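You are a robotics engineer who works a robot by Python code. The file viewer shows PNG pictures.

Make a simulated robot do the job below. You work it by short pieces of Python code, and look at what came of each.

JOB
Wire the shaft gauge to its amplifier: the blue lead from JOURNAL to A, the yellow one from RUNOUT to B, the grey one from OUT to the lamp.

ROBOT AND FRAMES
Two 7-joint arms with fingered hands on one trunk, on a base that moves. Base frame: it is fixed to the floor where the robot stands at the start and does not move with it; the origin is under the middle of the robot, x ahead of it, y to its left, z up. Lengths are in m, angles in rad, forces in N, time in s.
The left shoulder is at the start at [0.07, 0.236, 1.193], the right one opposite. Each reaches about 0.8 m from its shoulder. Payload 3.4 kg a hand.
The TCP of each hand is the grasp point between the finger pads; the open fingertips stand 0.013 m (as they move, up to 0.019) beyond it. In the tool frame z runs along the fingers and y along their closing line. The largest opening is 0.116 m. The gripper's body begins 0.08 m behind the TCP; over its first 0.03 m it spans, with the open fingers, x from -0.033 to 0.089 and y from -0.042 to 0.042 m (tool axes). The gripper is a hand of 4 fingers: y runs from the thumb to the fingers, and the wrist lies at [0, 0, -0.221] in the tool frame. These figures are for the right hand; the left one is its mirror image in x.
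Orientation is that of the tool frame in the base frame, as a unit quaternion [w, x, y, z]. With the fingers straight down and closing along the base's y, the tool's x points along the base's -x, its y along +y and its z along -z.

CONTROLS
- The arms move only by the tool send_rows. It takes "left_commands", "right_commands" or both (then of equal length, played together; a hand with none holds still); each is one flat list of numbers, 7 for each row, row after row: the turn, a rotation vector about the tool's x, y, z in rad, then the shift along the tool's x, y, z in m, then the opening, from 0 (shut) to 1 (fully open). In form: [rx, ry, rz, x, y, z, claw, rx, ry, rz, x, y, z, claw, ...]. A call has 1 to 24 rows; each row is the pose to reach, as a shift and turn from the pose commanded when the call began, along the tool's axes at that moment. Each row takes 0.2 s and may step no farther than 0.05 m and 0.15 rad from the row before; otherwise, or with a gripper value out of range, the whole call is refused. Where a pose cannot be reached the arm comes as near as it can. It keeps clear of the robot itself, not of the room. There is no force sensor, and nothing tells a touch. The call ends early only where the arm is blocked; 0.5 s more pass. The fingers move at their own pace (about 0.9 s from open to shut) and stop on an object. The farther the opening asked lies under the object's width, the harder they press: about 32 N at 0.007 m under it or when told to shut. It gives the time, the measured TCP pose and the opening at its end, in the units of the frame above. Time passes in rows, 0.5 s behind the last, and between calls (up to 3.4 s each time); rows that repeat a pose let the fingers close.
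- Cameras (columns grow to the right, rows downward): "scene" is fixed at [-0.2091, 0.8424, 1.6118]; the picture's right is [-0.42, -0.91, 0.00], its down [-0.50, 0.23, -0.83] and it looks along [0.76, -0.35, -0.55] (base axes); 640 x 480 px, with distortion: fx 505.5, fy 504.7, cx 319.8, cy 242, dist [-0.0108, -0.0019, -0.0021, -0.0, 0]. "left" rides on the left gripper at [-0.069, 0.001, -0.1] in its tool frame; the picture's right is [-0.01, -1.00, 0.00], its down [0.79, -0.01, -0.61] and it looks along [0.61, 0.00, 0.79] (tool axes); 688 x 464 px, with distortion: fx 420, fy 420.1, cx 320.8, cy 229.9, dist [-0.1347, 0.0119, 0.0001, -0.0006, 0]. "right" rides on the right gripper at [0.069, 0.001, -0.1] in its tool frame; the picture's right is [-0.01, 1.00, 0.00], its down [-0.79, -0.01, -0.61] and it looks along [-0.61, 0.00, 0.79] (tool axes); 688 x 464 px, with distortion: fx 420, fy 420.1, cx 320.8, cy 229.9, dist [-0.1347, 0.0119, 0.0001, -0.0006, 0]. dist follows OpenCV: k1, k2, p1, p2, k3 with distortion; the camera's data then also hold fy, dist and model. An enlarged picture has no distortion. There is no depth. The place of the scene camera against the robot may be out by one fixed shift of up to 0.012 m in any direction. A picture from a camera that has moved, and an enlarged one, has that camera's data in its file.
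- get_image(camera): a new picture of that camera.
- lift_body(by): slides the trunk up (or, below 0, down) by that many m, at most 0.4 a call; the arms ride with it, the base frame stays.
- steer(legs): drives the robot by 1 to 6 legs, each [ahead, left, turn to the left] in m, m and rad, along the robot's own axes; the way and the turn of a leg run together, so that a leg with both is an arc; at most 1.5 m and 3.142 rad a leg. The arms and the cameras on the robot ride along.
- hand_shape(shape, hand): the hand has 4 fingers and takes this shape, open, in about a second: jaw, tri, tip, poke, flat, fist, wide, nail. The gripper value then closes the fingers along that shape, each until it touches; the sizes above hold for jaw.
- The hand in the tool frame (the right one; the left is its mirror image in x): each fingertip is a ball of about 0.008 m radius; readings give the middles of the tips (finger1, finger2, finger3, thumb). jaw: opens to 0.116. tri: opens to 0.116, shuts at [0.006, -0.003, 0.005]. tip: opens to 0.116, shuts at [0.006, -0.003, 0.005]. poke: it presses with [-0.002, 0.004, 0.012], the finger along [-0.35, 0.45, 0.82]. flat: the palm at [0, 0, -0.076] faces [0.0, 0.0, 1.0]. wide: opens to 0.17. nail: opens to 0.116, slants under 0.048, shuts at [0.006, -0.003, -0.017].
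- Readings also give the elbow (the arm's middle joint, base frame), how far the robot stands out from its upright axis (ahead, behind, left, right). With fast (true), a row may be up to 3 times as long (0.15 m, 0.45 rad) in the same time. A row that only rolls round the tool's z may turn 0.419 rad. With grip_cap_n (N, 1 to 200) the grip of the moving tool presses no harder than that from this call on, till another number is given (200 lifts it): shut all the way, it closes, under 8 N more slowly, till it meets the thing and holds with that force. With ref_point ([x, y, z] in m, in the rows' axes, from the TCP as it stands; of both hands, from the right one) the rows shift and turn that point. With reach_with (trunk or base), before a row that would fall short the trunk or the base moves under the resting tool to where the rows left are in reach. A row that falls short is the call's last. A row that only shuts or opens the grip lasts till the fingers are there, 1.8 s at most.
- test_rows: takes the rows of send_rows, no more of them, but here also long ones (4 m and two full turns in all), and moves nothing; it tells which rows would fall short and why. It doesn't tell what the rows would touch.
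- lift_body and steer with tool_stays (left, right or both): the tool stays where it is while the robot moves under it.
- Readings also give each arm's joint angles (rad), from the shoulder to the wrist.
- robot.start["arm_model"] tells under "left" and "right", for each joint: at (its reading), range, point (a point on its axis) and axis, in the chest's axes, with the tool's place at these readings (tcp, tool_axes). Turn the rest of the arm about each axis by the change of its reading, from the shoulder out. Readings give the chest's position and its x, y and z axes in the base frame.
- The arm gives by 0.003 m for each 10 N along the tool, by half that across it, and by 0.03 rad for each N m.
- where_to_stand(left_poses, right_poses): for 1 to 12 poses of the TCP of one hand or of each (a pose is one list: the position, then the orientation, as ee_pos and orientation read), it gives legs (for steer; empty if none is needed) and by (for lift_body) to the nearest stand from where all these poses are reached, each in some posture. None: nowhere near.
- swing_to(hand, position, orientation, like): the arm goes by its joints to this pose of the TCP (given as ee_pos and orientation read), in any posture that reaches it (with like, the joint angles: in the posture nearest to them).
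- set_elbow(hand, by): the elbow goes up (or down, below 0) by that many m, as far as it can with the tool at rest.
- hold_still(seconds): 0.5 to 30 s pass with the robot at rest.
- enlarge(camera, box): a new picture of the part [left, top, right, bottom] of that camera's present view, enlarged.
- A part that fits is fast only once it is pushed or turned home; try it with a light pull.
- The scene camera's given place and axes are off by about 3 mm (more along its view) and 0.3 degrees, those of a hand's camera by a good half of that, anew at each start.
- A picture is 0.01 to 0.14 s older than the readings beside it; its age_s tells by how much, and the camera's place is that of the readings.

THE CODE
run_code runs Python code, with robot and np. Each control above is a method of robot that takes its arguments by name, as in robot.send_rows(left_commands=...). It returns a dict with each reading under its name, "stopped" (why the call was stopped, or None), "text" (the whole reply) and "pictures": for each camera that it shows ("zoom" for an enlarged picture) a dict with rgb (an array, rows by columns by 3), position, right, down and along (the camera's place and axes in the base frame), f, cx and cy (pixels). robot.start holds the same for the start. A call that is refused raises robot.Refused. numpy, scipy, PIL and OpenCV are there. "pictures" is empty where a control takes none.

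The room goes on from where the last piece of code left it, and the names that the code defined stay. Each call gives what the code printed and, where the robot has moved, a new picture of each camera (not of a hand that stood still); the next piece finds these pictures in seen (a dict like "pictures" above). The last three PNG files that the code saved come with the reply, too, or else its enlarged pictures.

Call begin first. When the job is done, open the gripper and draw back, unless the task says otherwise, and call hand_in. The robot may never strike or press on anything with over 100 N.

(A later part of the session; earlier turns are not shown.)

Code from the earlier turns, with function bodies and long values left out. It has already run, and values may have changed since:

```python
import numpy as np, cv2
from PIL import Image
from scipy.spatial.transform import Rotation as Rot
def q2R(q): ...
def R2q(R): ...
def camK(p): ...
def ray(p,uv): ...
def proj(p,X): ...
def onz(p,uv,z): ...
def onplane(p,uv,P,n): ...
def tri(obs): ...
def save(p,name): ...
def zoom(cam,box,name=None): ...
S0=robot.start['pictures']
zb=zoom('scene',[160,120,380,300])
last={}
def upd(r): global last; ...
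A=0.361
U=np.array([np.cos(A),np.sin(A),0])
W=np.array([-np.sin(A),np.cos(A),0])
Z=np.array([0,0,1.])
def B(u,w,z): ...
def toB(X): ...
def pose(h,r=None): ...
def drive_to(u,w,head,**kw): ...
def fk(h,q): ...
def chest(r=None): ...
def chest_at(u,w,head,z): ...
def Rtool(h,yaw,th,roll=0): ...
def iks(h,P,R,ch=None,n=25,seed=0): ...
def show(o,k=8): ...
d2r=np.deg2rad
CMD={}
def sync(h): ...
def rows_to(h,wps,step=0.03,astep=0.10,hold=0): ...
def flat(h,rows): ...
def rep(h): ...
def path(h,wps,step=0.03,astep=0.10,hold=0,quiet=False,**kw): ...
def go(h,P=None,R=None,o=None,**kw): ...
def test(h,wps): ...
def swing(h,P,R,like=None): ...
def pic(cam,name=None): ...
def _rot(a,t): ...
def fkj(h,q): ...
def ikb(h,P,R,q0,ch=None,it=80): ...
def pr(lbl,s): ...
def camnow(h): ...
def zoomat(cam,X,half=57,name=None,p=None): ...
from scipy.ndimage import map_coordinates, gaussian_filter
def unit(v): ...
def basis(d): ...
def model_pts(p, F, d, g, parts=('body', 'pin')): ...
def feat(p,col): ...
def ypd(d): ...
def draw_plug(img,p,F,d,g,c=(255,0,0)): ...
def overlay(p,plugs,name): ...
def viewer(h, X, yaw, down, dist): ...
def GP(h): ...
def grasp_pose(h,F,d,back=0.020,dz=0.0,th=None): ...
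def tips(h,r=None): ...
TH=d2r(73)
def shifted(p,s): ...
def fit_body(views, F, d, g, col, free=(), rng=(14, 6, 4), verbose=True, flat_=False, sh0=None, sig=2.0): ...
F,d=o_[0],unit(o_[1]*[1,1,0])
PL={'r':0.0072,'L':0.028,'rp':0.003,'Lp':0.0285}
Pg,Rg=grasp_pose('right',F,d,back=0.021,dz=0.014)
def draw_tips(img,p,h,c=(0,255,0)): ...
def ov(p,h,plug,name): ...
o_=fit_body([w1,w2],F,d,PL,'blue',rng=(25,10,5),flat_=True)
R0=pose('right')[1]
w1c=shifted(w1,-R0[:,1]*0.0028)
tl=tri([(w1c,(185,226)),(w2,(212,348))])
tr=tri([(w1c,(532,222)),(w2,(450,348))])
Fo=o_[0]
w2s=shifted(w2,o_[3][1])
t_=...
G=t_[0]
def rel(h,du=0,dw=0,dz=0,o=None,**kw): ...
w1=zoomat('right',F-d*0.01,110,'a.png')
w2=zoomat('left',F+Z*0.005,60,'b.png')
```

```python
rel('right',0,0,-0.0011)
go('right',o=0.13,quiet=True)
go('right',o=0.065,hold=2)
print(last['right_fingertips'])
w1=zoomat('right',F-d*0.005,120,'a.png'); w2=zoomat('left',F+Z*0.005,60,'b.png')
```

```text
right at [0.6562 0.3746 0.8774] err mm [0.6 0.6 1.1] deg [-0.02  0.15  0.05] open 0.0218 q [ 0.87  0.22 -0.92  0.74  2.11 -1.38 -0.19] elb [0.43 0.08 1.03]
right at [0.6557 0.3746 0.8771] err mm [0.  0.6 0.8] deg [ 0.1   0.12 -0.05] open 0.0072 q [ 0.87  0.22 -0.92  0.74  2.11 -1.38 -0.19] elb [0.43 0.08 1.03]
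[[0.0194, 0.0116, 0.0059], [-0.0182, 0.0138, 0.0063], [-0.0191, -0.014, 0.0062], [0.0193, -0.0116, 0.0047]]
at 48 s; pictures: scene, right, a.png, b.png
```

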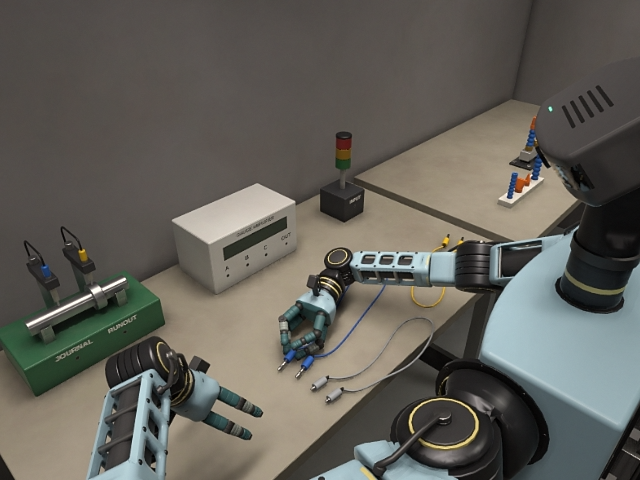

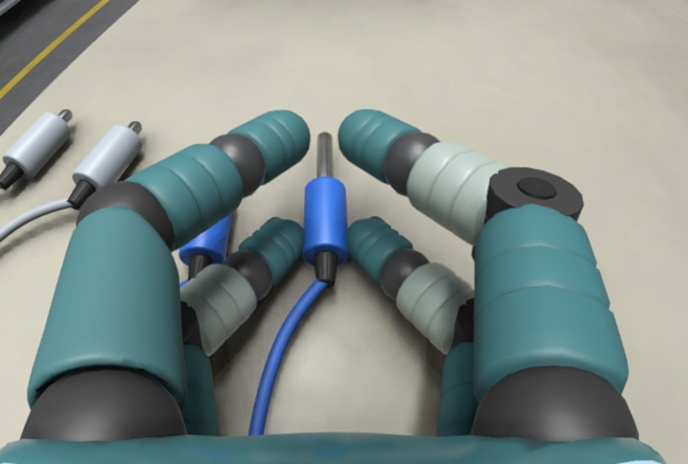

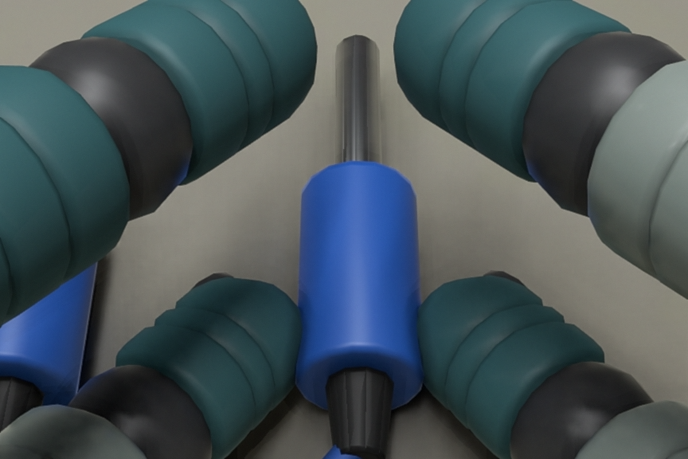

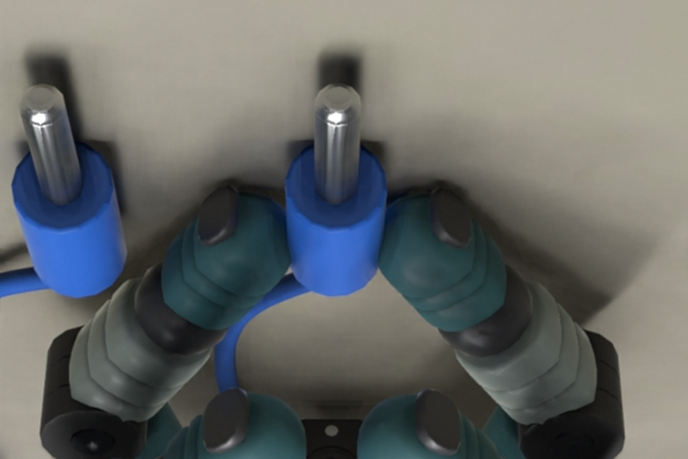

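```python
rel('right',0,0,0.012,step=0.004,quiet=True)
rel('right',0,0,0.04,step=0.012)
Fg=F+Z*0.051
w1=zoomat('right',Fg-d*0.005,120); w2=zoomat('left',Fg,60)
CAMFIX={'right':np.array([0,-0.0028,0]),'left':np.zeros(3)}
w1=shifted(w1,pose('right')[1]@CAMFIX['right'])
o_=fit_body([w1,w2],Fg,d,PL,'blue',rng=(30,12,5))
ov(w1,'right',o_[:3],'a.png'); ov(shifted(w2,o_[3][1]),'right',o_[:3],'b.png')
P0,R0=pose('right'); inF=R0.T@(o_[0]-P0); ind=R0.T@o_[1]; print(inF,ind,last['right_fingertips'])
```

```text
right at [0.6543 0.3741 0.9281] err mm [-1.3  0.1 -0.2] deg [0.03 0.19 0.01] open 0.0073 q [ 0.9   0.33 -0.95  0.97  2.14 -1.33 -0.02] elb [0.43 0.05 1.04]
F [0.6479 0.3934 0.9118] yaw 104.9 pitch -0.2 {} med res px 0.41 shift mm [array([ 1.8, -7.8,  0.3])]
[-0.0097 -0.0012  0.0241] [0.2876 0.0002 0.9578] [[0.0194, 0.0116, 0.0059], [-0.0189, 0.013, 0.0048], [-0.018, -0.0128, 0.0048], [0.0193, -0.0116, 0.0047]]
at 51 s; pictures: scene, right, a.png, b.png
```

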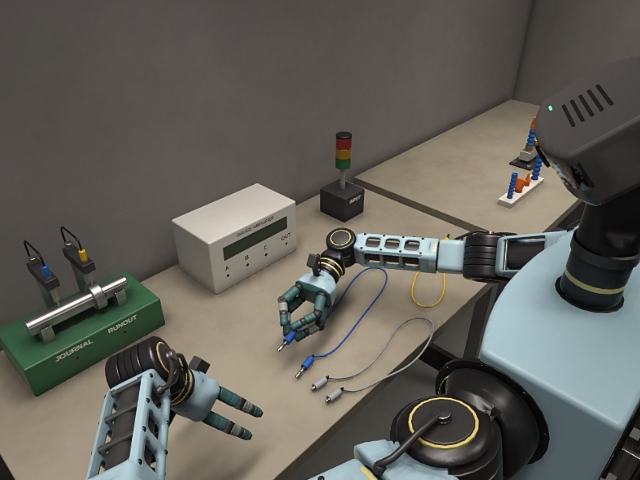

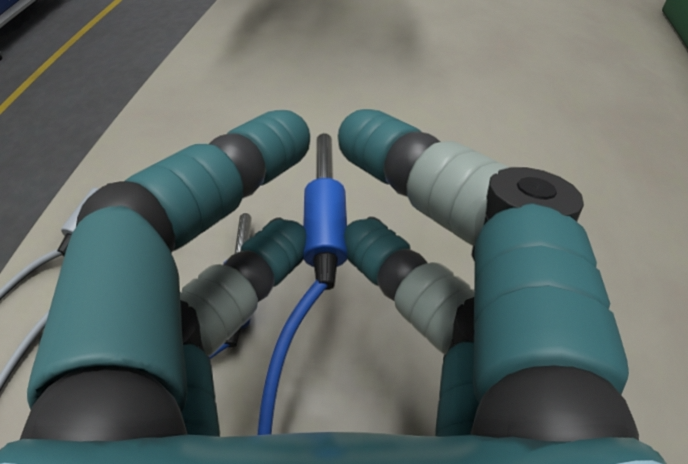

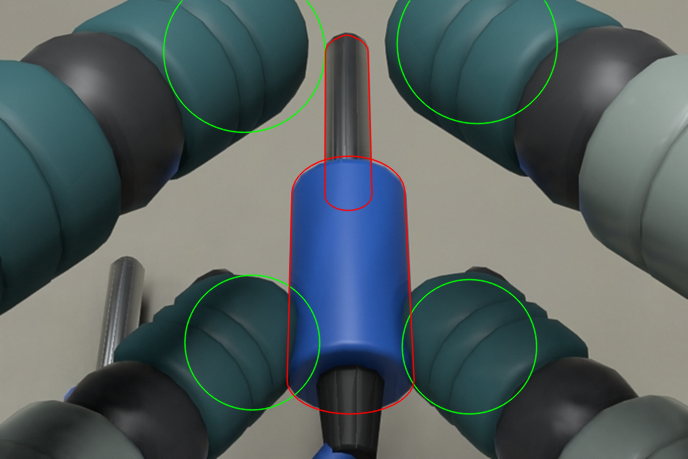

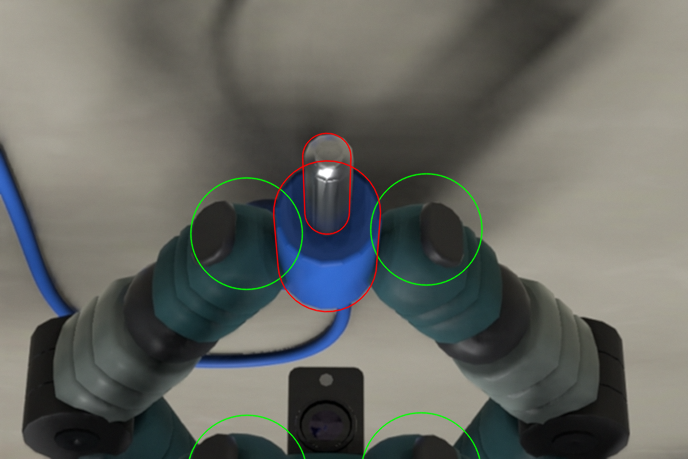

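```python
rel('left',0,0.03,0.20)
lp=pic('left')
for uv in [(143,0),(150,100),(190,330)]: print('edge',toB(onz(S0['left'],(0,177),0.8516)),toB(onz(S0['left'],(380,5),0.8516))); break
wps=[(B(.72,.39,.96),Rtool('right',d2r(60),TH),0.065),(B(.78,.37,.95),Rtool('right',d2r(25),TH),0.065),(B(.82,.34,.93),Rtool('right',0,TH),0.065)]
test('right',wps)
```

```text
left at [0.598  0.625  1.1406] err mm [-0.1  0.6 -0.7] deg [-0.17  0.12  0.03] open 0.1159 q [ 1.64  1.28 -1.21  1.76 -1.09  1.59  0.85] elb [0.31 0.84 1.21]
edge [0.4752 0.7404 0.8516] [0.4856 0.1822 0.8516]
every row is in reach
right fingertips at the last pose, as now bent (base frame): [[0.661, 0.6, 0.947], [0.651, 0.595, 0.91], [0.642, 0.62, 0.91], [0.652, 0.623, 0.947]]
at 53 s; pictures: scene, left
```

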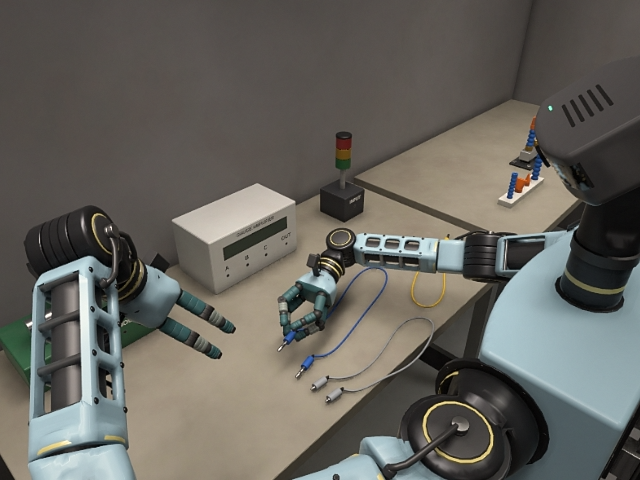

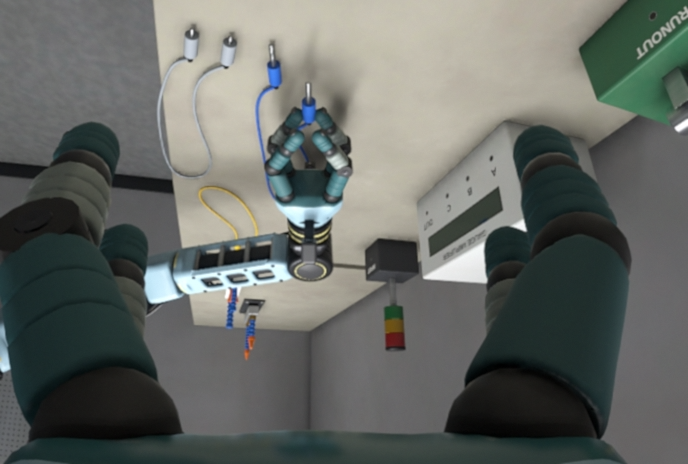

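```python
r=drive_to(0.17,0.35,0.006) ; sync('left'); sync('right')
for wp in wps:
    ok=path('right',[wp],step=0.02,astep=0.08)
    if not ok or toB(last['right_elbow'])[2]<0.97: break
```

```text
robot at [0.167  0.3495] 0.008000000000000007
right at [0.7193 0.3891 0.9606] err mm [-0.7 -0.9  0.6] deg [-0.08 -0.12  0.23] open 0.0079 q [ 0.84  0.65 -1.18  1.73  1.28 -0.29  1.28] elb [ 0.42 -0.03  1.04]
right at [0.7799 0.3706 0.9506] err mm [-0.1  0.6  0.6] deg [ 0.14  0.35 -0.19] open 0.0078 q [ 0.35  0.13 -0.64  1.7  -0.09 -0.68  1.99] elb [0.36 0.09 0.95]
at 60 s; pictures: scene, right, left
```

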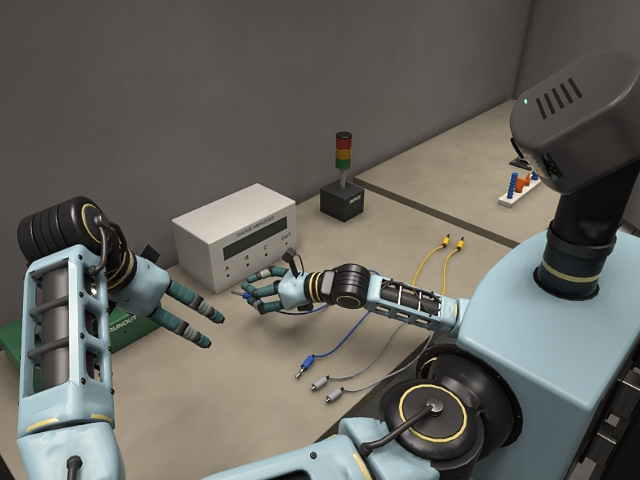

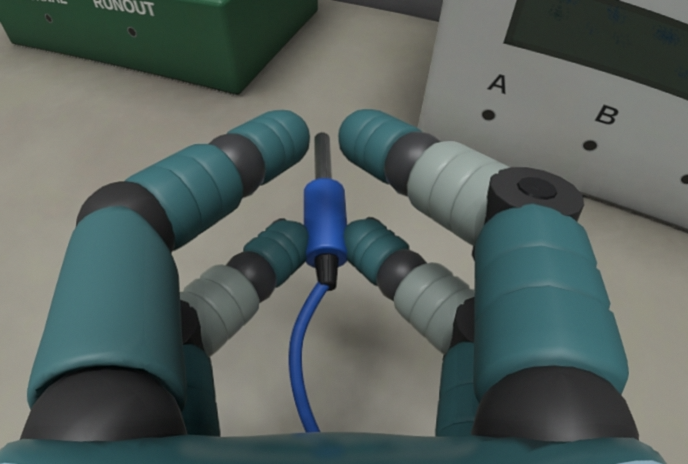

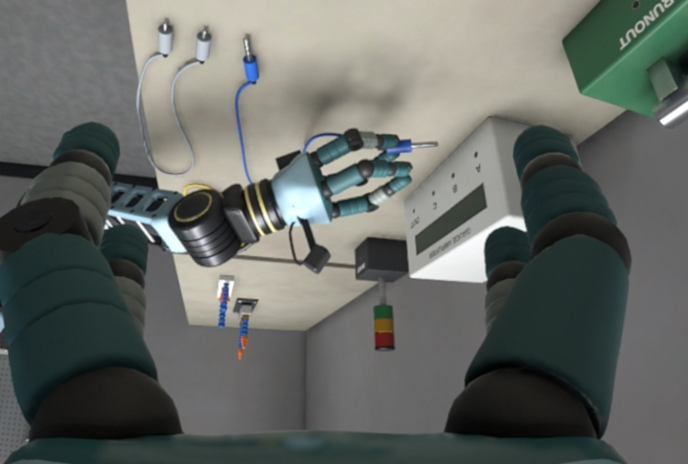

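```python
q=np.array(last['right_joint angles'])
for z in [1.19,1.24]:
  for dw in [0.0,0.08,0.16]:
    pr(f'z{z} dw{dw} ins',ikb('right',B(.905,0,.905),Rtool('right',0,TH),q,chest_at(.167,dw,0,z)))
    pr(f'           pre',ikb('right',B(.85,0,.905),Rtool('right',0,TH),q,chest_at(.167,dw,0,z)))
za=zoom('right',[450,50,688,210],'a.png'); zg=zoom('right',[10,0,180,80],'b.png')
zl=zoom('left',[400,130,520,230],'c.png')
zs_g=zoom('scene',[0,220,200,400]) if False else None
```

```text
z1.19 dw0.0 ins err0.000 m0.14 [ 0.77 -0.27 -0.54  0.7  -0.94 -0.58  2.82] elb [ 0.43 -0.15  1.02]
           pre err0.000 m0.26 [ 0.55 -0.14 -0.66  1.13 -0.8  -0.75  2.67] elb [ 0.39 -0.18  0.97]
z1.19 dw0.08 ins err0.000 m0.33 [ 0.63 -0.07 -0.48  1.01 -0.68 -0.55  2.53] elb [ 0.42 -0.12  0.99]
           pre err0.000 m0.42 [ 0.43  0.02 -0.54  1.35 -0.63 -0.69  2.47] elb [ 0.37 -0.15  0.95]
z1.19 dw0.16 ins err0.000 m0.49 [ 0.56  0.08 -0.39  1.15 -0.42 -0.5   2.3 ] elb [ 0.4  -0.09  0.97]
           pre err0.000 m0.56 [ 0.36  0.15 -0.41  1.47 -0.41 -0.61  2.29] elb [ 0.35 -0.11  0.94]
z1.24 dw0.0 ins err0.104 m0.01 [ 0.9  -0.35 -0.49  0.27 -1.41 -0.48  2.99] elb [ 0.45 -0.13  1.1 ]
           pre err0.000 m0.15 [ 0.52 -0.22 -0.56  0.93 -1.06 -0.61  2.85] elb [ 0.39 -0.16  1.02]
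z1.24 dw0.08 ins err0.000 m0.20 [ 0.62 -0.2  -0.27  0.78 -1.08 -0.36  2.73] elb [ 0.41 -0.1   1.04]
           pre err0.000 m0.32 [ 0.39 -0.08 -0.43  1.18 -0.85 -0.52  2.58] elb [ 0.36 -0.12  1.  ]
z1.24 dw0.16 ins err0.000 m0.36 [ 0.54 -0.04 -0.23  0.96 -0.64 -0.3   2.33] elb [ 0.4  -0.06  1.02]
           pre err0.000 m0.46 [ 0.32  0.06 -0.32  1.31 -0.56 -0.44  2.32] elb [ 0.35 -0.08  0.99]
at 60 s; pictures: a.png, b.png, c.png
```

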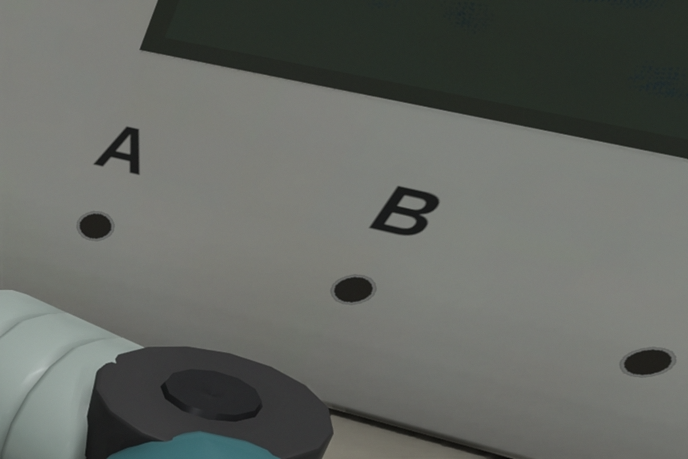

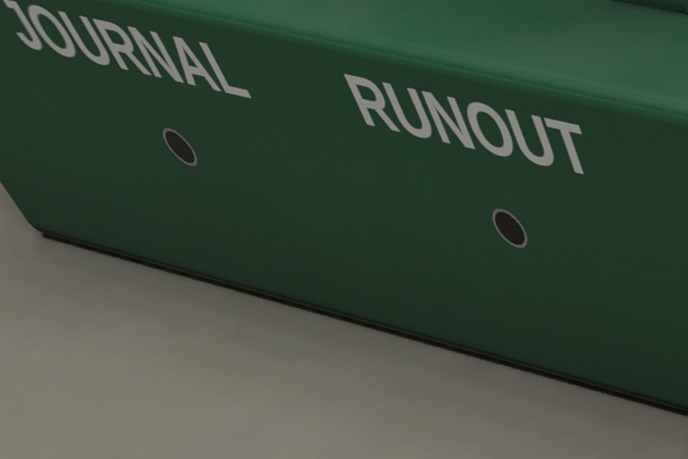

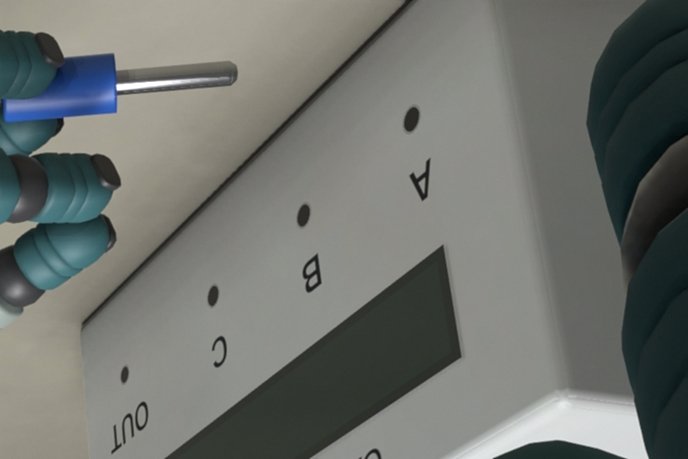

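```python
def fix(p,h,R=None):
    R=pose(h)[1] if R is None else R
    return shifted(p,R@CAMFIX[h])
zaF,zgF=fix(za,'right'),fix(zg,'right')
SK={}
for k,a_,l_,s_ in [('A',(95.5,226),(412,119),(207.5,414.5)),('B',(353,290),(304,215.5),(260.5,385.5)),('C',(648,362),(213,296),(309.5,358.5))]:
    X,e=tri([(zaF,a_),(zl,l_)]); SK[k]=X; o,v=ray(zb,s_); off=(X-o)-v*((X-o)@v); print(k,toB(X),e,'scene off',toB(off))
scfix=off
X,e=tri([(zl,(124.5,374.5)),(shifted(zb,scfix),(363.5,328.5))]); SK['OUT']=X; print('OUT',toB(X),e)
zsg={k:v for k,v in zb.items() if k!='rgb'}; zsg.update(f=1333.6,cx=862.5,cy=57.9)
for k,a_,s_ in [('J',(180,147),(220,366.5)),('R',(510,228),(346.5,297))]:
    X,e=tri([(zgF,a_),(shifted(zsg,scfix),s_)]); SK[k]=X; print(k,toB(X),e)
def facing(p,uv1,uv2,z=0.853):
    a,b=toB(onz(p,uv1,z)),toB(onz(p,uv2,z)); dd=a-b; return a,b,np.rad2deg(np.arctan2(-dd[0],dd[1]))
print('gauge',facing(zgF,(45,234),(686,412)),facing(shifted(zsg,scfix),(112,468),(452,278)))
print('amp',facing(zl,(408,3),(84,323)),facing(shifted(zb,scfix),(180,464),(388,346)))
```

```text
A [0.9214 0.3301 0.8911] [0.0017, 0.0017] scene off [ 0.0013 -0.0036  0.0041]
B [0.922  0.271  0.8914] [0.0017, 0.0017] scene off [ 0.0017 -0.0026  0.0041]
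C [0.9222 0.2123 0.892 ] [0.0018, 0.0018] scene off [ 0.0018 -0.0024  0.0042]
OUT [0.9244 0.1411 0.8898] [0.001, 0.001]
J [0.9191 0.6949 0.89  ] [0.0001, 0.0001]
R [0.9205 0.5948 0.89  ] [0.0002, 0.0002]
gauge (array([0.9165, 0.7746, 0.853 ]), array([0.9204, 0.56  , 0.853 ]), np.float64(1.019823519519941)) (array([0.9207, 0.7818, 0.853 ]), array([0.9201, 0.5094, 0.853 ]), np.float64(-0.11992982846841871))
amp (array([0.9202, 0.337 , 0.853 ]), array([0.9233, 0.1124, 0.853 ]), np.float64(0.7860903093300033)) (array([0.9243, 0.3645, 0.853 ]), array([0.9266, 0.1081, 0.853 ]), np.float64(0.5161485669102732))
at 60 s; pictures: none, as the robot has not moved
```

```python
YAW=d2r(0.5)
go('right',B(.80,.27,.95),Rtool('right',YAW,TH),step=0.02,astep=0.08)
Pl,Rl=CMD['left']
go('left',B(.60,.72,1.15),Rtool('right',d2r(-20),d2r(10)))
go('left',B(.60,.76,1.15),Rtool('right',d2r(50),d2r(10)))
```

```text
right at [0.799  0.2696 0.9516] err mm [-1.  -0.4  1.6] deg [-0.23 -0.09  0.01] open 0.0079 q [ 0.23 -0.02 -0.46  1.73 -0.57 -0.81  2.2 ] elb [0.33 0.13 0.93]
left at [0.5974 0.7191 1.1496] err mm [-2.6 -0.9 -0.4] deg [ 0.02 -0.11  0.01] open 0.1159 q [ 1.75  1.34 -1.22  1.84 -1.41  1.9   1.75] elb [0.32 0.84 1.22]
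left at [0.5977 0.7602 1.1483] err mm [-2.3  0.2 -1.7] deg [0.02 0.12 0.28] open 0.1159 q [ 1.79  1.3  -1.27  1.79 -1.58  2.01  2.9 ] elb [0.33 0.84 1.22]
at 68 s; pictures: scene, right, left
```

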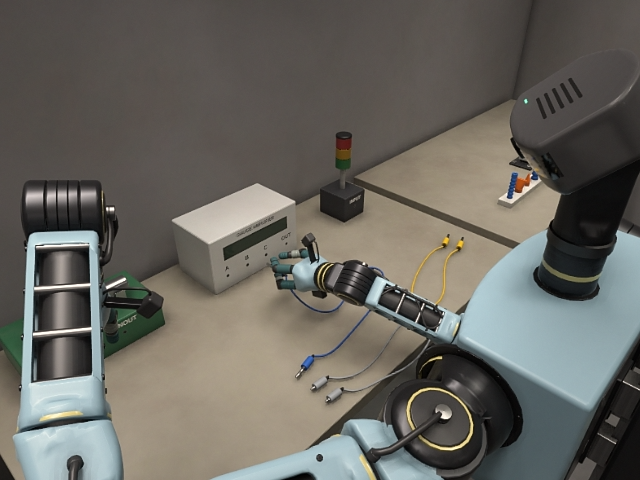

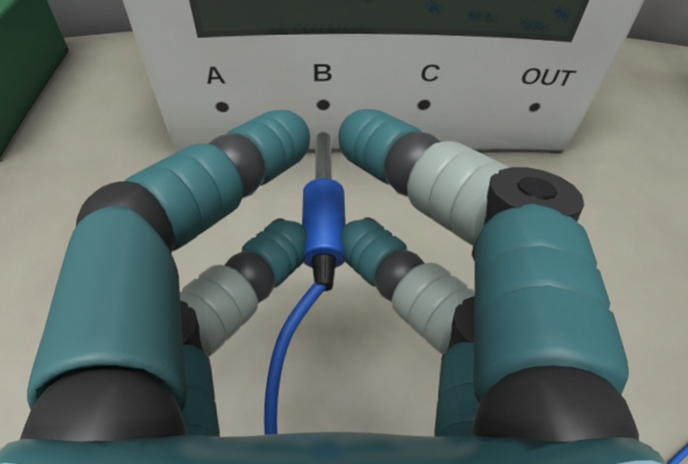

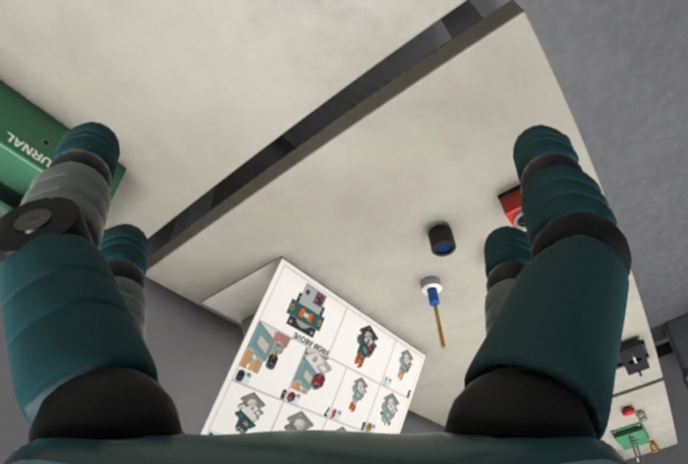

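```python
L_=seen['left']
for k,uv in {'board FL':(281,259),'board FR':(425,355),'cap':(441,235),'pin':(431,285),'red':(510,200)}.items(): print(k,toB(onz(L_,uv,0.852)))
zfr=fix(zoom('right',[200,50,600,130]),'right')
fr=fix(seen['right'],'right')
for k,uv in {'A':(222,106.5),'B':(323,105),'C':(424,105),'OUT':(535,107)}.items(): print(k,toB(onplane(fr,uv,SK['B'],U)))
go('left',B(.60,.62,1.14),Rtool('right',d2r(-60),d2r(28)))
def shiftbase(dw,du=0,**kw):
    x,y,th=last['robot x, y, heading']; b=toB([x,y,0])
    r=drive_to(b[0]+du,b[1]+dw,th-A,**kw); sync('left'); sync('right'); return r
r=drive_to(0.167,0.79,0.008); sync('left'); sync('right'); rep('right'); rep('left')
```

```text
board FL [0.893  1.0299 0.852 ]
board FR [0.8818 1.446  0.852 ]
cap [0.6865 1.1312 0.852 ]
pin [0.7543 1.2292 0.852 ]
red [0.5842 1.1282 0.852 ]
A [0.922  0.3292 0.8929]
B [0.922  0.2703 0.8934]
C [0.922  0.2118 0.8942]
OUT [0.922  0.1444 0.8955]
left at [0.5997 0.6206 1.1405] err mm [-0.3  0.6  0.5] deg [-0.06 -0.25  0.21] open 0.1159 q [ 1.59  1.4  -1.13  2.   -1.18  1.52  1.2 ] elb [0.3  0.85 1.21]
robot at [0.1654 0.7923] 0.0030000000000000027
right at [0.799  0.7137 0.9516] err mm [0. 0. 0.] deg [0. 0. 0.] open 0.0073 q [ 0.23 -0.02 -0.46  1.72 -0.57 -0.81  2.2 ] elb [0.32 0.58 0.93]
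left at [0.6011 1.0644 1.1398] err mm [0. 0. 0.] deg [0. 0. 0.] open 0.1159 q [ 1.59  1.39 -1.13  1.99 -1.18  1.53  1.2 ] elb [0.31 1.29 1.21]
at 78 s; pictures: scene, right, left, 106_zoom.png
```

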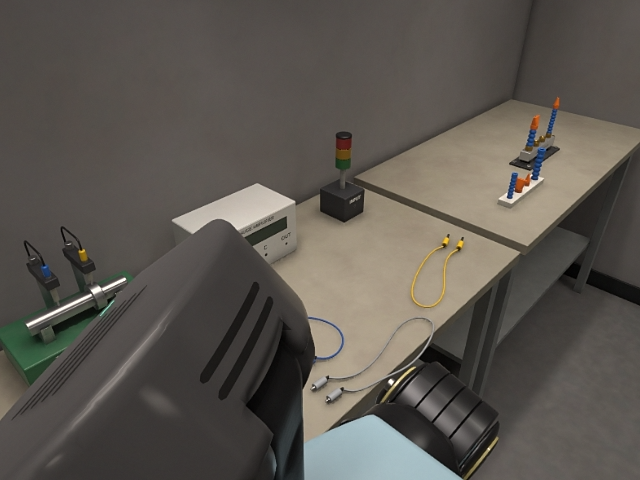

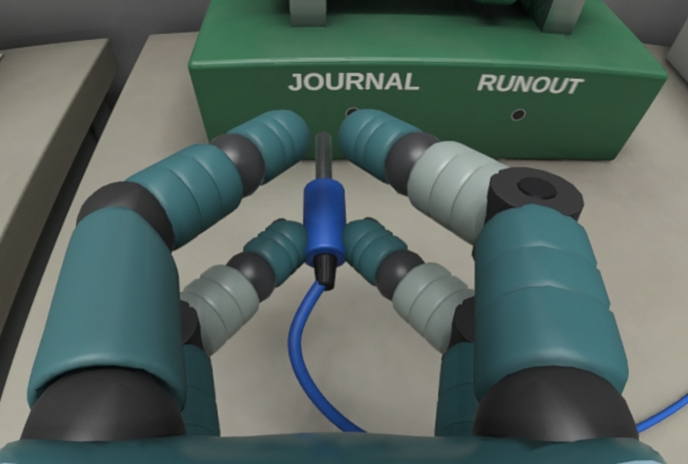

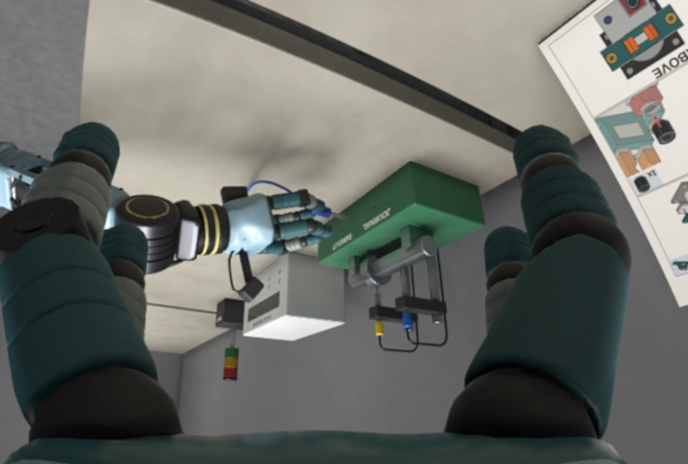

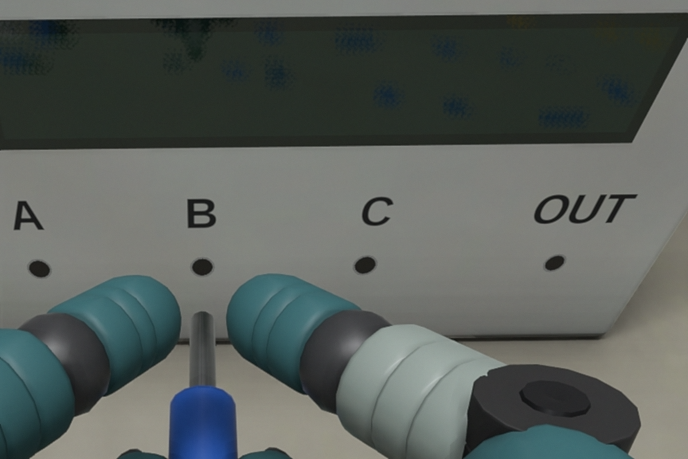

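```python
P,R=viewer('left',SK['J']-U*0.02,d2r(-65),d2r(18),0.33); print(toB(P))
path('left',[(P+Z*0.12,R,1.0),(P,R,1.0)])
N=U*np.cos(YAW)+W*np.sin(YAW); Lw=np.cross(Z,N)
inF=np.array([-0.012,0,0.0245])
def plug_pose(h,S,gap,g):
    R=Rtool(h,YAW,TH); F=S-N*(gap+g['Lp']); i=inF*([1,1,1] if h=='right' else [-1,1,1])
    return F-R@i,R
Pi,Ri=plug_pose('right',SK['J'],0.012,PL); print(toB(Pi))
path('right',[(Pi-N*0.03+Z*0.005,Ri,0.065),(Pi,Ri,0.065)],step=0.015)
w1=zoomat('right',SK['J']-N*0.025,120,'a.png'); w2=zoomat('left',SK['J']-N*0.025,70,'b.png')
```

```text
[0.8152 0.8771 0.9483]
left at [0.8155 0.8764 0.9485] err mm [ 0.3 -0.6  0.2] deg [ 0.03  0.13 -0.1 ] open 0.1159 q [ 1.32  0.46 -1.31  1.05 -1.49  1.1   0.9 ] elb [0.49 1.13 1.14]
[0.8586 0.6944 0.9087]
right at [0.8585 0.6944 0.9074] err mm [-0.1  0.  -1.3] deg [-0.27 -0.08 -0.31] open 0.0074 q [ 0.37 -0.05 -0.37  1.38 -0.59 -0.6   2.27] elb [0.36 0.58 0.95]
at 84 s; pictures: scene, right, left, a.png, b.png
```

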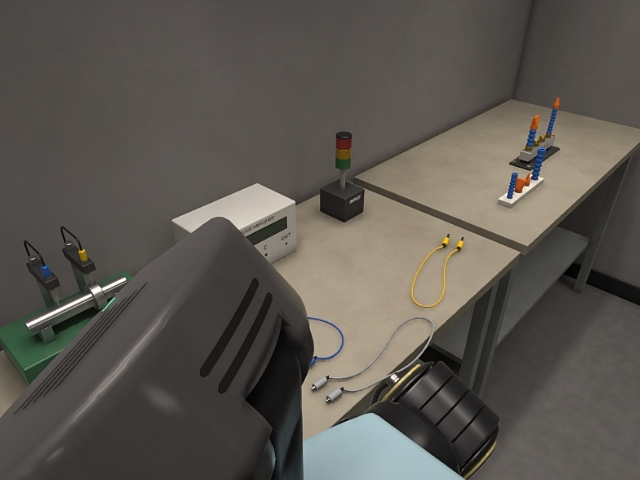

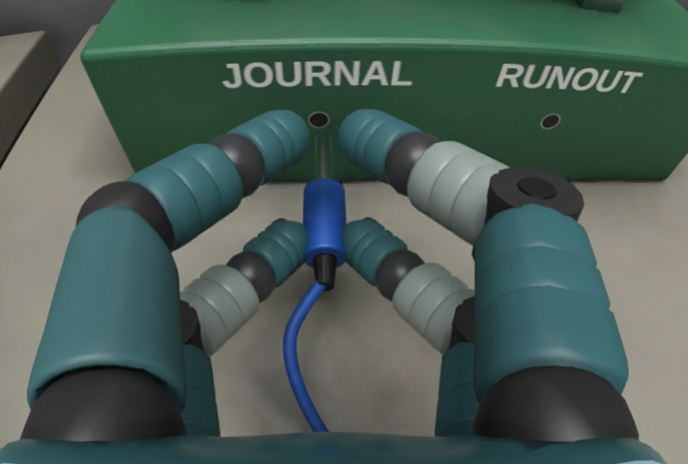

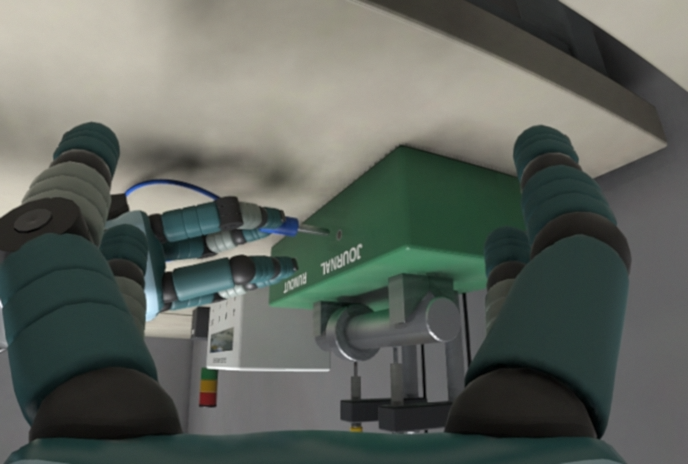

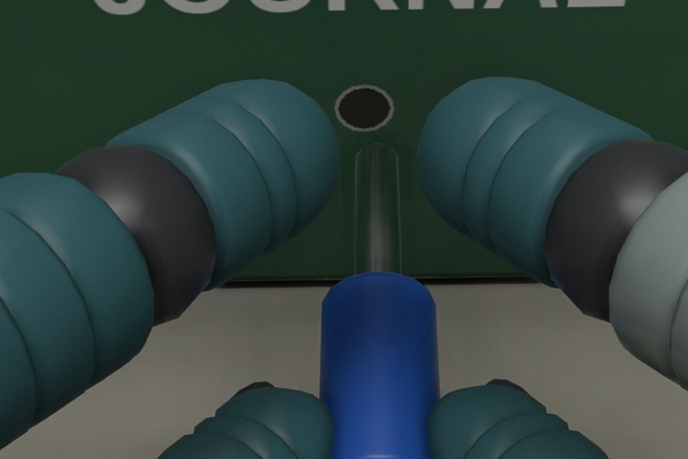

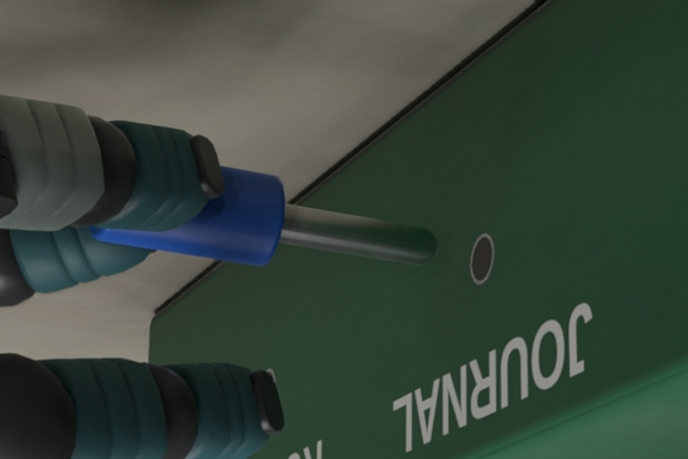

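```python
def feat(p,col):
    im=p['rgb'].astype(float); R_,G_,B_=im[...,0],im[...,1],im[...,2]; s=im.sum(2)+30
    if col=='blue': f=np.clip((B_-G_)/s,0.02,0.16)*2.5
    elif col=='yellow': f=np.clip(((R_+G_)/2-B_)/s,0.08,0.3)*2
    else: f=(B_-R_)/s*6
    return gaussian_filter(f,0.8)
def find_socket(p,X,win=45,guess=None):
    # template: dark disc in a light ring, matched by its projected shape
    im=gaussian_filter(p['rgb'].astype(float)[...,0],0.7)
    uv=proj(p,X); ph=np.linspace(0,2*np.pi,48,endpoint=False)
    ring=lambda r: proj(p,X+r*(np.cos(ph)[:,None]*Lw+np.sin(ph)[:,None]*Z))-uv
    a,b=ring(SKR-0.0005),ring(SKR+0.0004)
    c=uv if guess is None else np.array(guess,float)
    for st,wn in((1.5,win),(0.25,2.5)):
        gx,gy=np.meshgrid(np.arange(-wn,wn+.01,st),np.arange(-wn,wn+.01,st)); C=c+np.c_[gx.ravel(),gy.ravel()]
        S=lambda o: map_coordinates(im,[C[:,1,None]+o[None,:,1],C[:,0,None]+o[None,:,0]],order=1,mode='nearest')
        sc_=np.sqrt(np.clip(S(b)-S(a),0,None)).mean(1); c=C[sc_.argmax()]
    return c
SKR=0.0034
def bright(img,k=0.7): return (255*(img/255.)**k).astype(np.uint8)
def measure(h,key,col,g,hw=135,hv=70,gap=0.012,rng=(30,12,5),F0=None,guess=(None,None),sh0=None):
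    global M
    oh='left' if h=='right' else 'right'
    P0,R0=pose(h); i=inF*([1,1,1] if h=='right' else [-1,1,1])
    F=P0+R0@i if F0 is None else F0; d=R0@np.array([np.cos(TH)*(1 if h=='right' else -1),0,np.sin(TH)])
    S=SK[key]; C=(F-d*g['L']+S)/2
    w1=fix(zoomat(h,C,hw),h); w2=fix(zoomat(oh,C,hv),oh)
    s1=find_socket(w1,S,guess=guess[0]); s2=find_socket(w2,S,guess=guess[1])
    X,e=tri([(w1,s1),(w2,s2)])
    # make both cameras agree on the socket
    o1,v1_=ray(w1,s1); X1=o1+v1_*((X-o1)@v1_); o2,v2_=ray(w2,s2); X2=o2+v2_*((X1-o2)@v2_)
    w2=shifted(w2,X1-X2)
    F,d,_,sh=fit_body([w1,w2],F,d,g,col,rng=rng,sig=0.05)
    T=F+d*g['Lp']; off=X1-T
    print('socket',toB(X1),e,'| socket - tip mm: along %.1f left %.1f up %.1f'%(off@N*1e3,off@Lw*1e3,off[2]*1e3))
    for p,s_,n in((w1,s1,'a.png'),(w2,s2,'b.png')):
        img=bright(p['rgb']); draw_plug(img,p,F,d,g); cv2.drawMarker(img,(int(round(s_[0])),int(round(s_[1]))),(255,255,0),cv2.MARKER_CROSS,9,1)
        e_=proj(p,F+d*((X1-F)@N)/(d@N)); cv2.circle(img,(int(e_[0]*16),int(e_[1]*16)),32,(255,0,255),1,cv2.LINE_AA,4)
        Image.fromarray(img).save(n)
    M=dict(F=F,d=d,S=X1,T=T,w1=w1,w2=w2,s1=s1,s2=s2,P=P0,R=R0); return M
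measure('right','J','blue',PL);
```

```text
F [0.8813 0.6931 0.8898] yaw 0.1 pitch 1.0 {} med res px 0.20 shift mm [array([-0., -0.,  0.])]
socket [0.9186 0.6952 0.8912] [0.0002, 0.0002] | socket - tip mm: along 8.8 left 1.9 up 0.9
at 84 s; pictures: a.png, b.png
```

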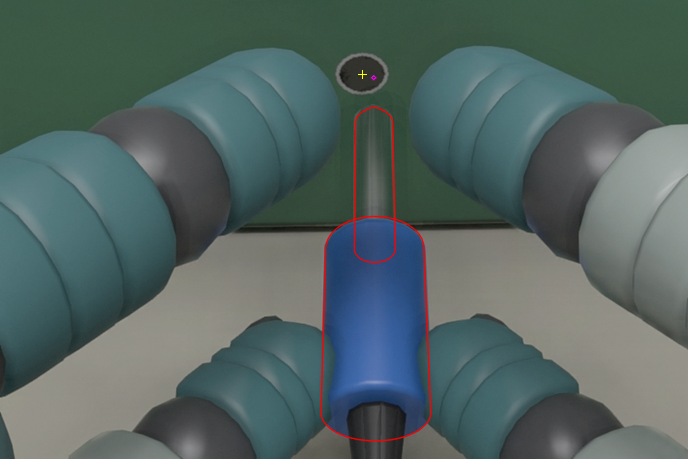

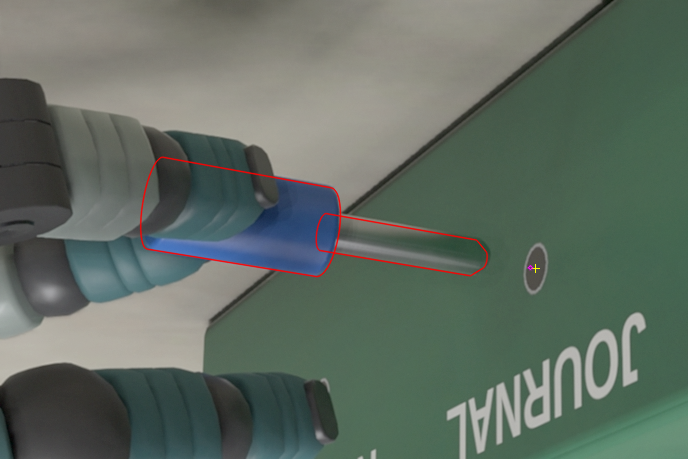

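```python
PL['Lp']=0.029
def align(h,gap,turn=True,gain=1.0):
    Pc,Rc_=CMD[h]; T=M['T']; d=M['d']
    dR=Rot.from_rotvec(np.cross(d,N)*(1.0 if turn else 0)).as_matrix()
    Tn=T+(M['S']-N*gap-T)*gain
    return go(h,Tn+dR@(Pc-T),dR@Rc_,step=0.005)
align('right',0.0035)
measure('right','J','blue',PL);
```

```text
right at [0.8668 0.6959 0.9089] err mm [ 2.5 -0.1 -1.6] deg [ 0.26 -0.02 -0.14] open 0.0074 q [ 0.41 -0.03 -0.4   1.36 -0.53 -0.62  2.27] elb [0.37 0.58 0.95]
F [0.8865 0.696  0.8903] yaw 1.1 pitch -0.3 {} med res px 0.21 shift mm [array([-0., -0., -0.])]
socket [0.9176 0.6957 0.8905] [0.0008, 0.0008] | socket - tip mm: along 2.1 left -0.8 up 0.4
at 85 s; pictures: scene, right, a.png, b.png
```

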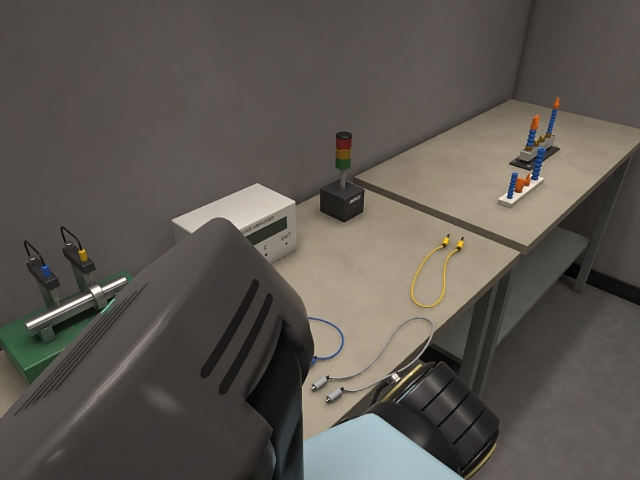

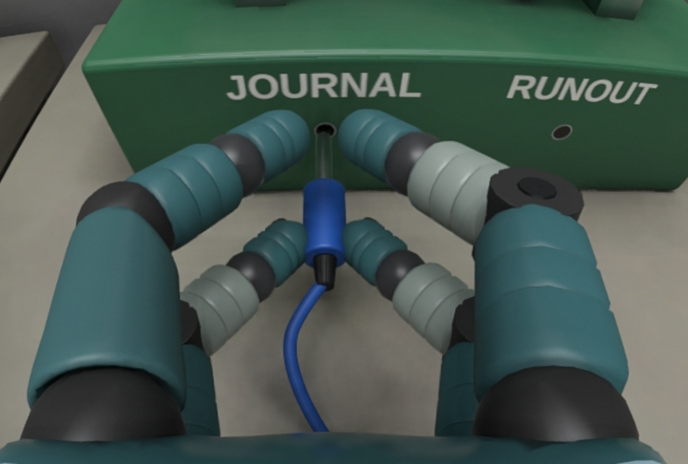

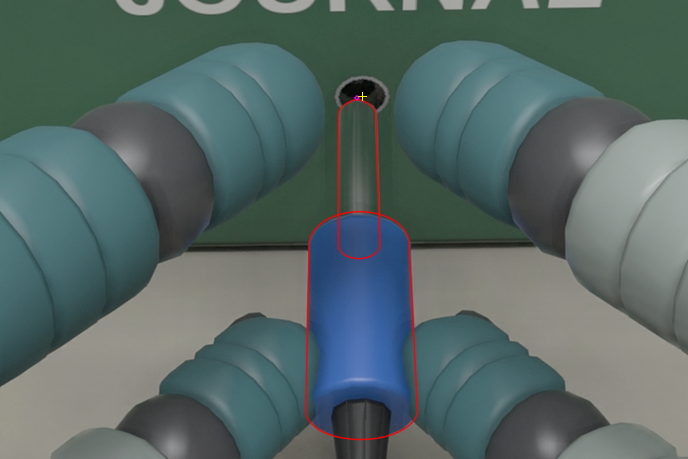

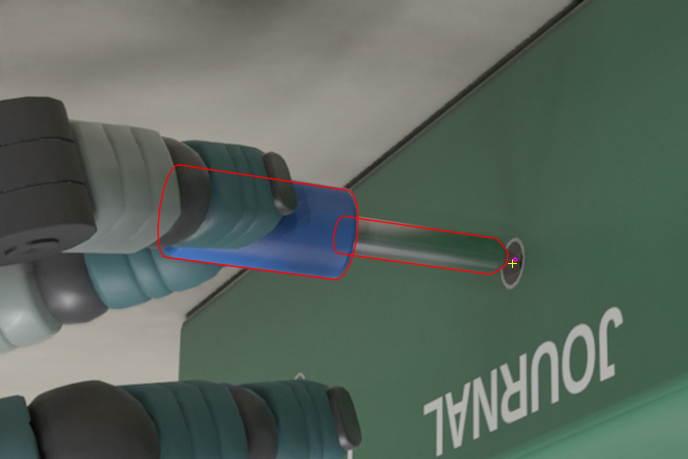

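```python
def adv(h,a,l=0,z=0,step=0.002,**kw): return go(h,CMD[h][0]+N*a+Lw*l+Z*z,step=step,**kw)
SKm=M['S'].copy()
def look(h,S,hw=135,hv=70,col=None,g=None):
    global w1,w2
    oh='left' if h=='right' else 'right'
    w1=fix(zoomat(h,S-N*0.025,hw),h); w2=fix(zoomat(oh,S-N*0.02,hv),oh)
    Image.fromarray(bright(w1['rgb'])).save('a.png'); Image.fromarray(bright(w2['rgb'])).save('b.png')
    print(last[h+'_fingertips'])
adv('right',0,-0.0006,0.0004,quiet=True)
adv('right',0.008)
look('right',SKm)
```

```text
right at [0.8729 0.695  0.9117] err mm [ 0.7 -0.5  0.8] deg [ 0.26 -0.02 -0.14] open 0.0073 q [ 0.44 -0.03 -0.39  1.33 -0.52 -0.61  2.26] elb [0.38 0.58 0.96]
[[0.0194, 0.0116, 0.0059], [-0.0187, 0.0124, 0.0058], [-0.0188, -0.0121, 0.0051], [0.0193, -0.0116, 0.0047]]
at 86 s; pictures: scene, right, a.png, b.png
```

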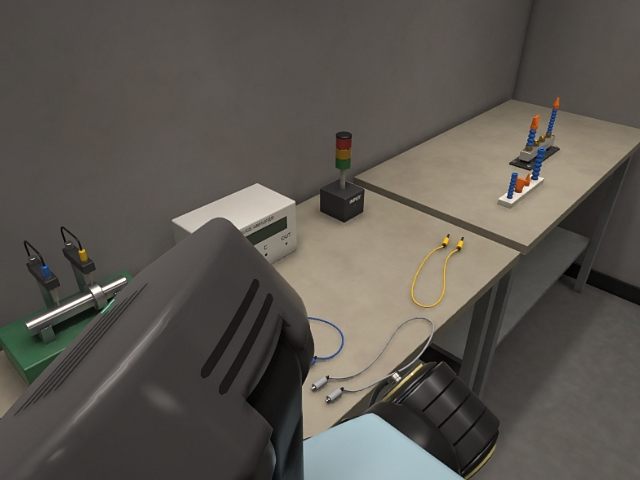

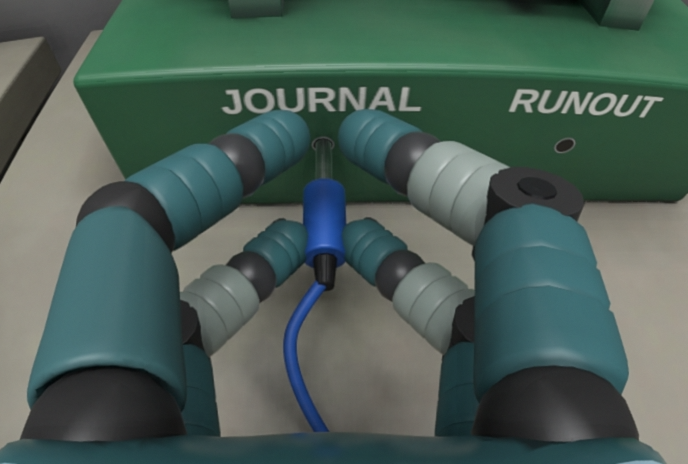

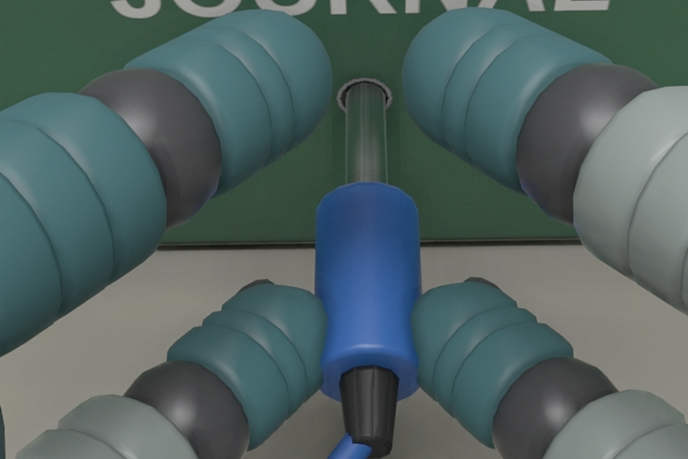

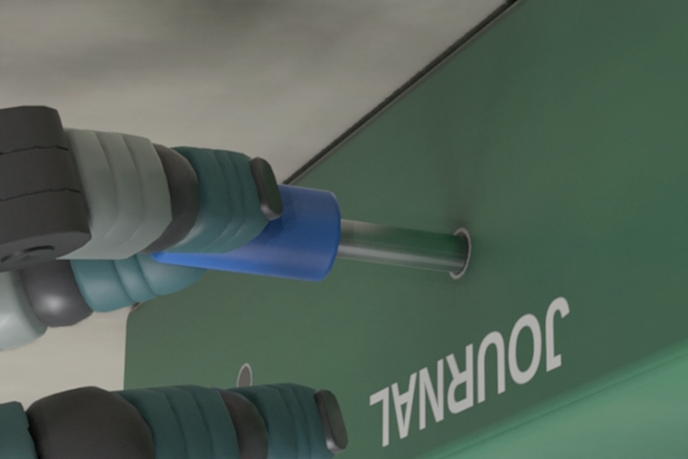

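```python
def gapnow(h,col,g,S):
    # plug fit in the last two views against the socket mouth
    P0,R0=pose(h); i=inF*([1,1,1] if h=='right' else [-1,1,1])
    F,d,_,sh=fit_body([w1,w2],P0+R0@i,N,g,col,rng=(25,10,5),sig=1.0)
    print('gap mm %.1f'%((S-F)@N*1e3),'in hand',R0.T@(F-P0)); return F,d
adv('right',0.014,0.0002,-0.0003)
look('right',SKm); gapnow('right','blue',PL,SKm);
```

```text
right at [0.8854 0.6962 0.9111] err mm [-0.9  0.5  0.5] deg [ 0.22  0.15 -0.05] open 0.0074 q [ 0.48 -0.05 -0.38  1.25 -0.53 -0.59  2.27] elb [0.39 0.58 0.97]
[[0.0194, 0.0116, 0.0059], [-0.0187, 0.0124, 0.0058], [-0.0188, -0.0121, 0.0051], [0.0193, -0.0116, 0.0047]]
F [0.9068 0.6963 0.894 ] yaw 0.2 pitch -1.7 {} med res px 0.11 shift mm [array([ 2.7, -0.7,  1.8])]
gap mm 10.8 in hand [-0.0096  0.0003  0.0257]
at 88 s; pictures: scene, right, a.png, b.png
```

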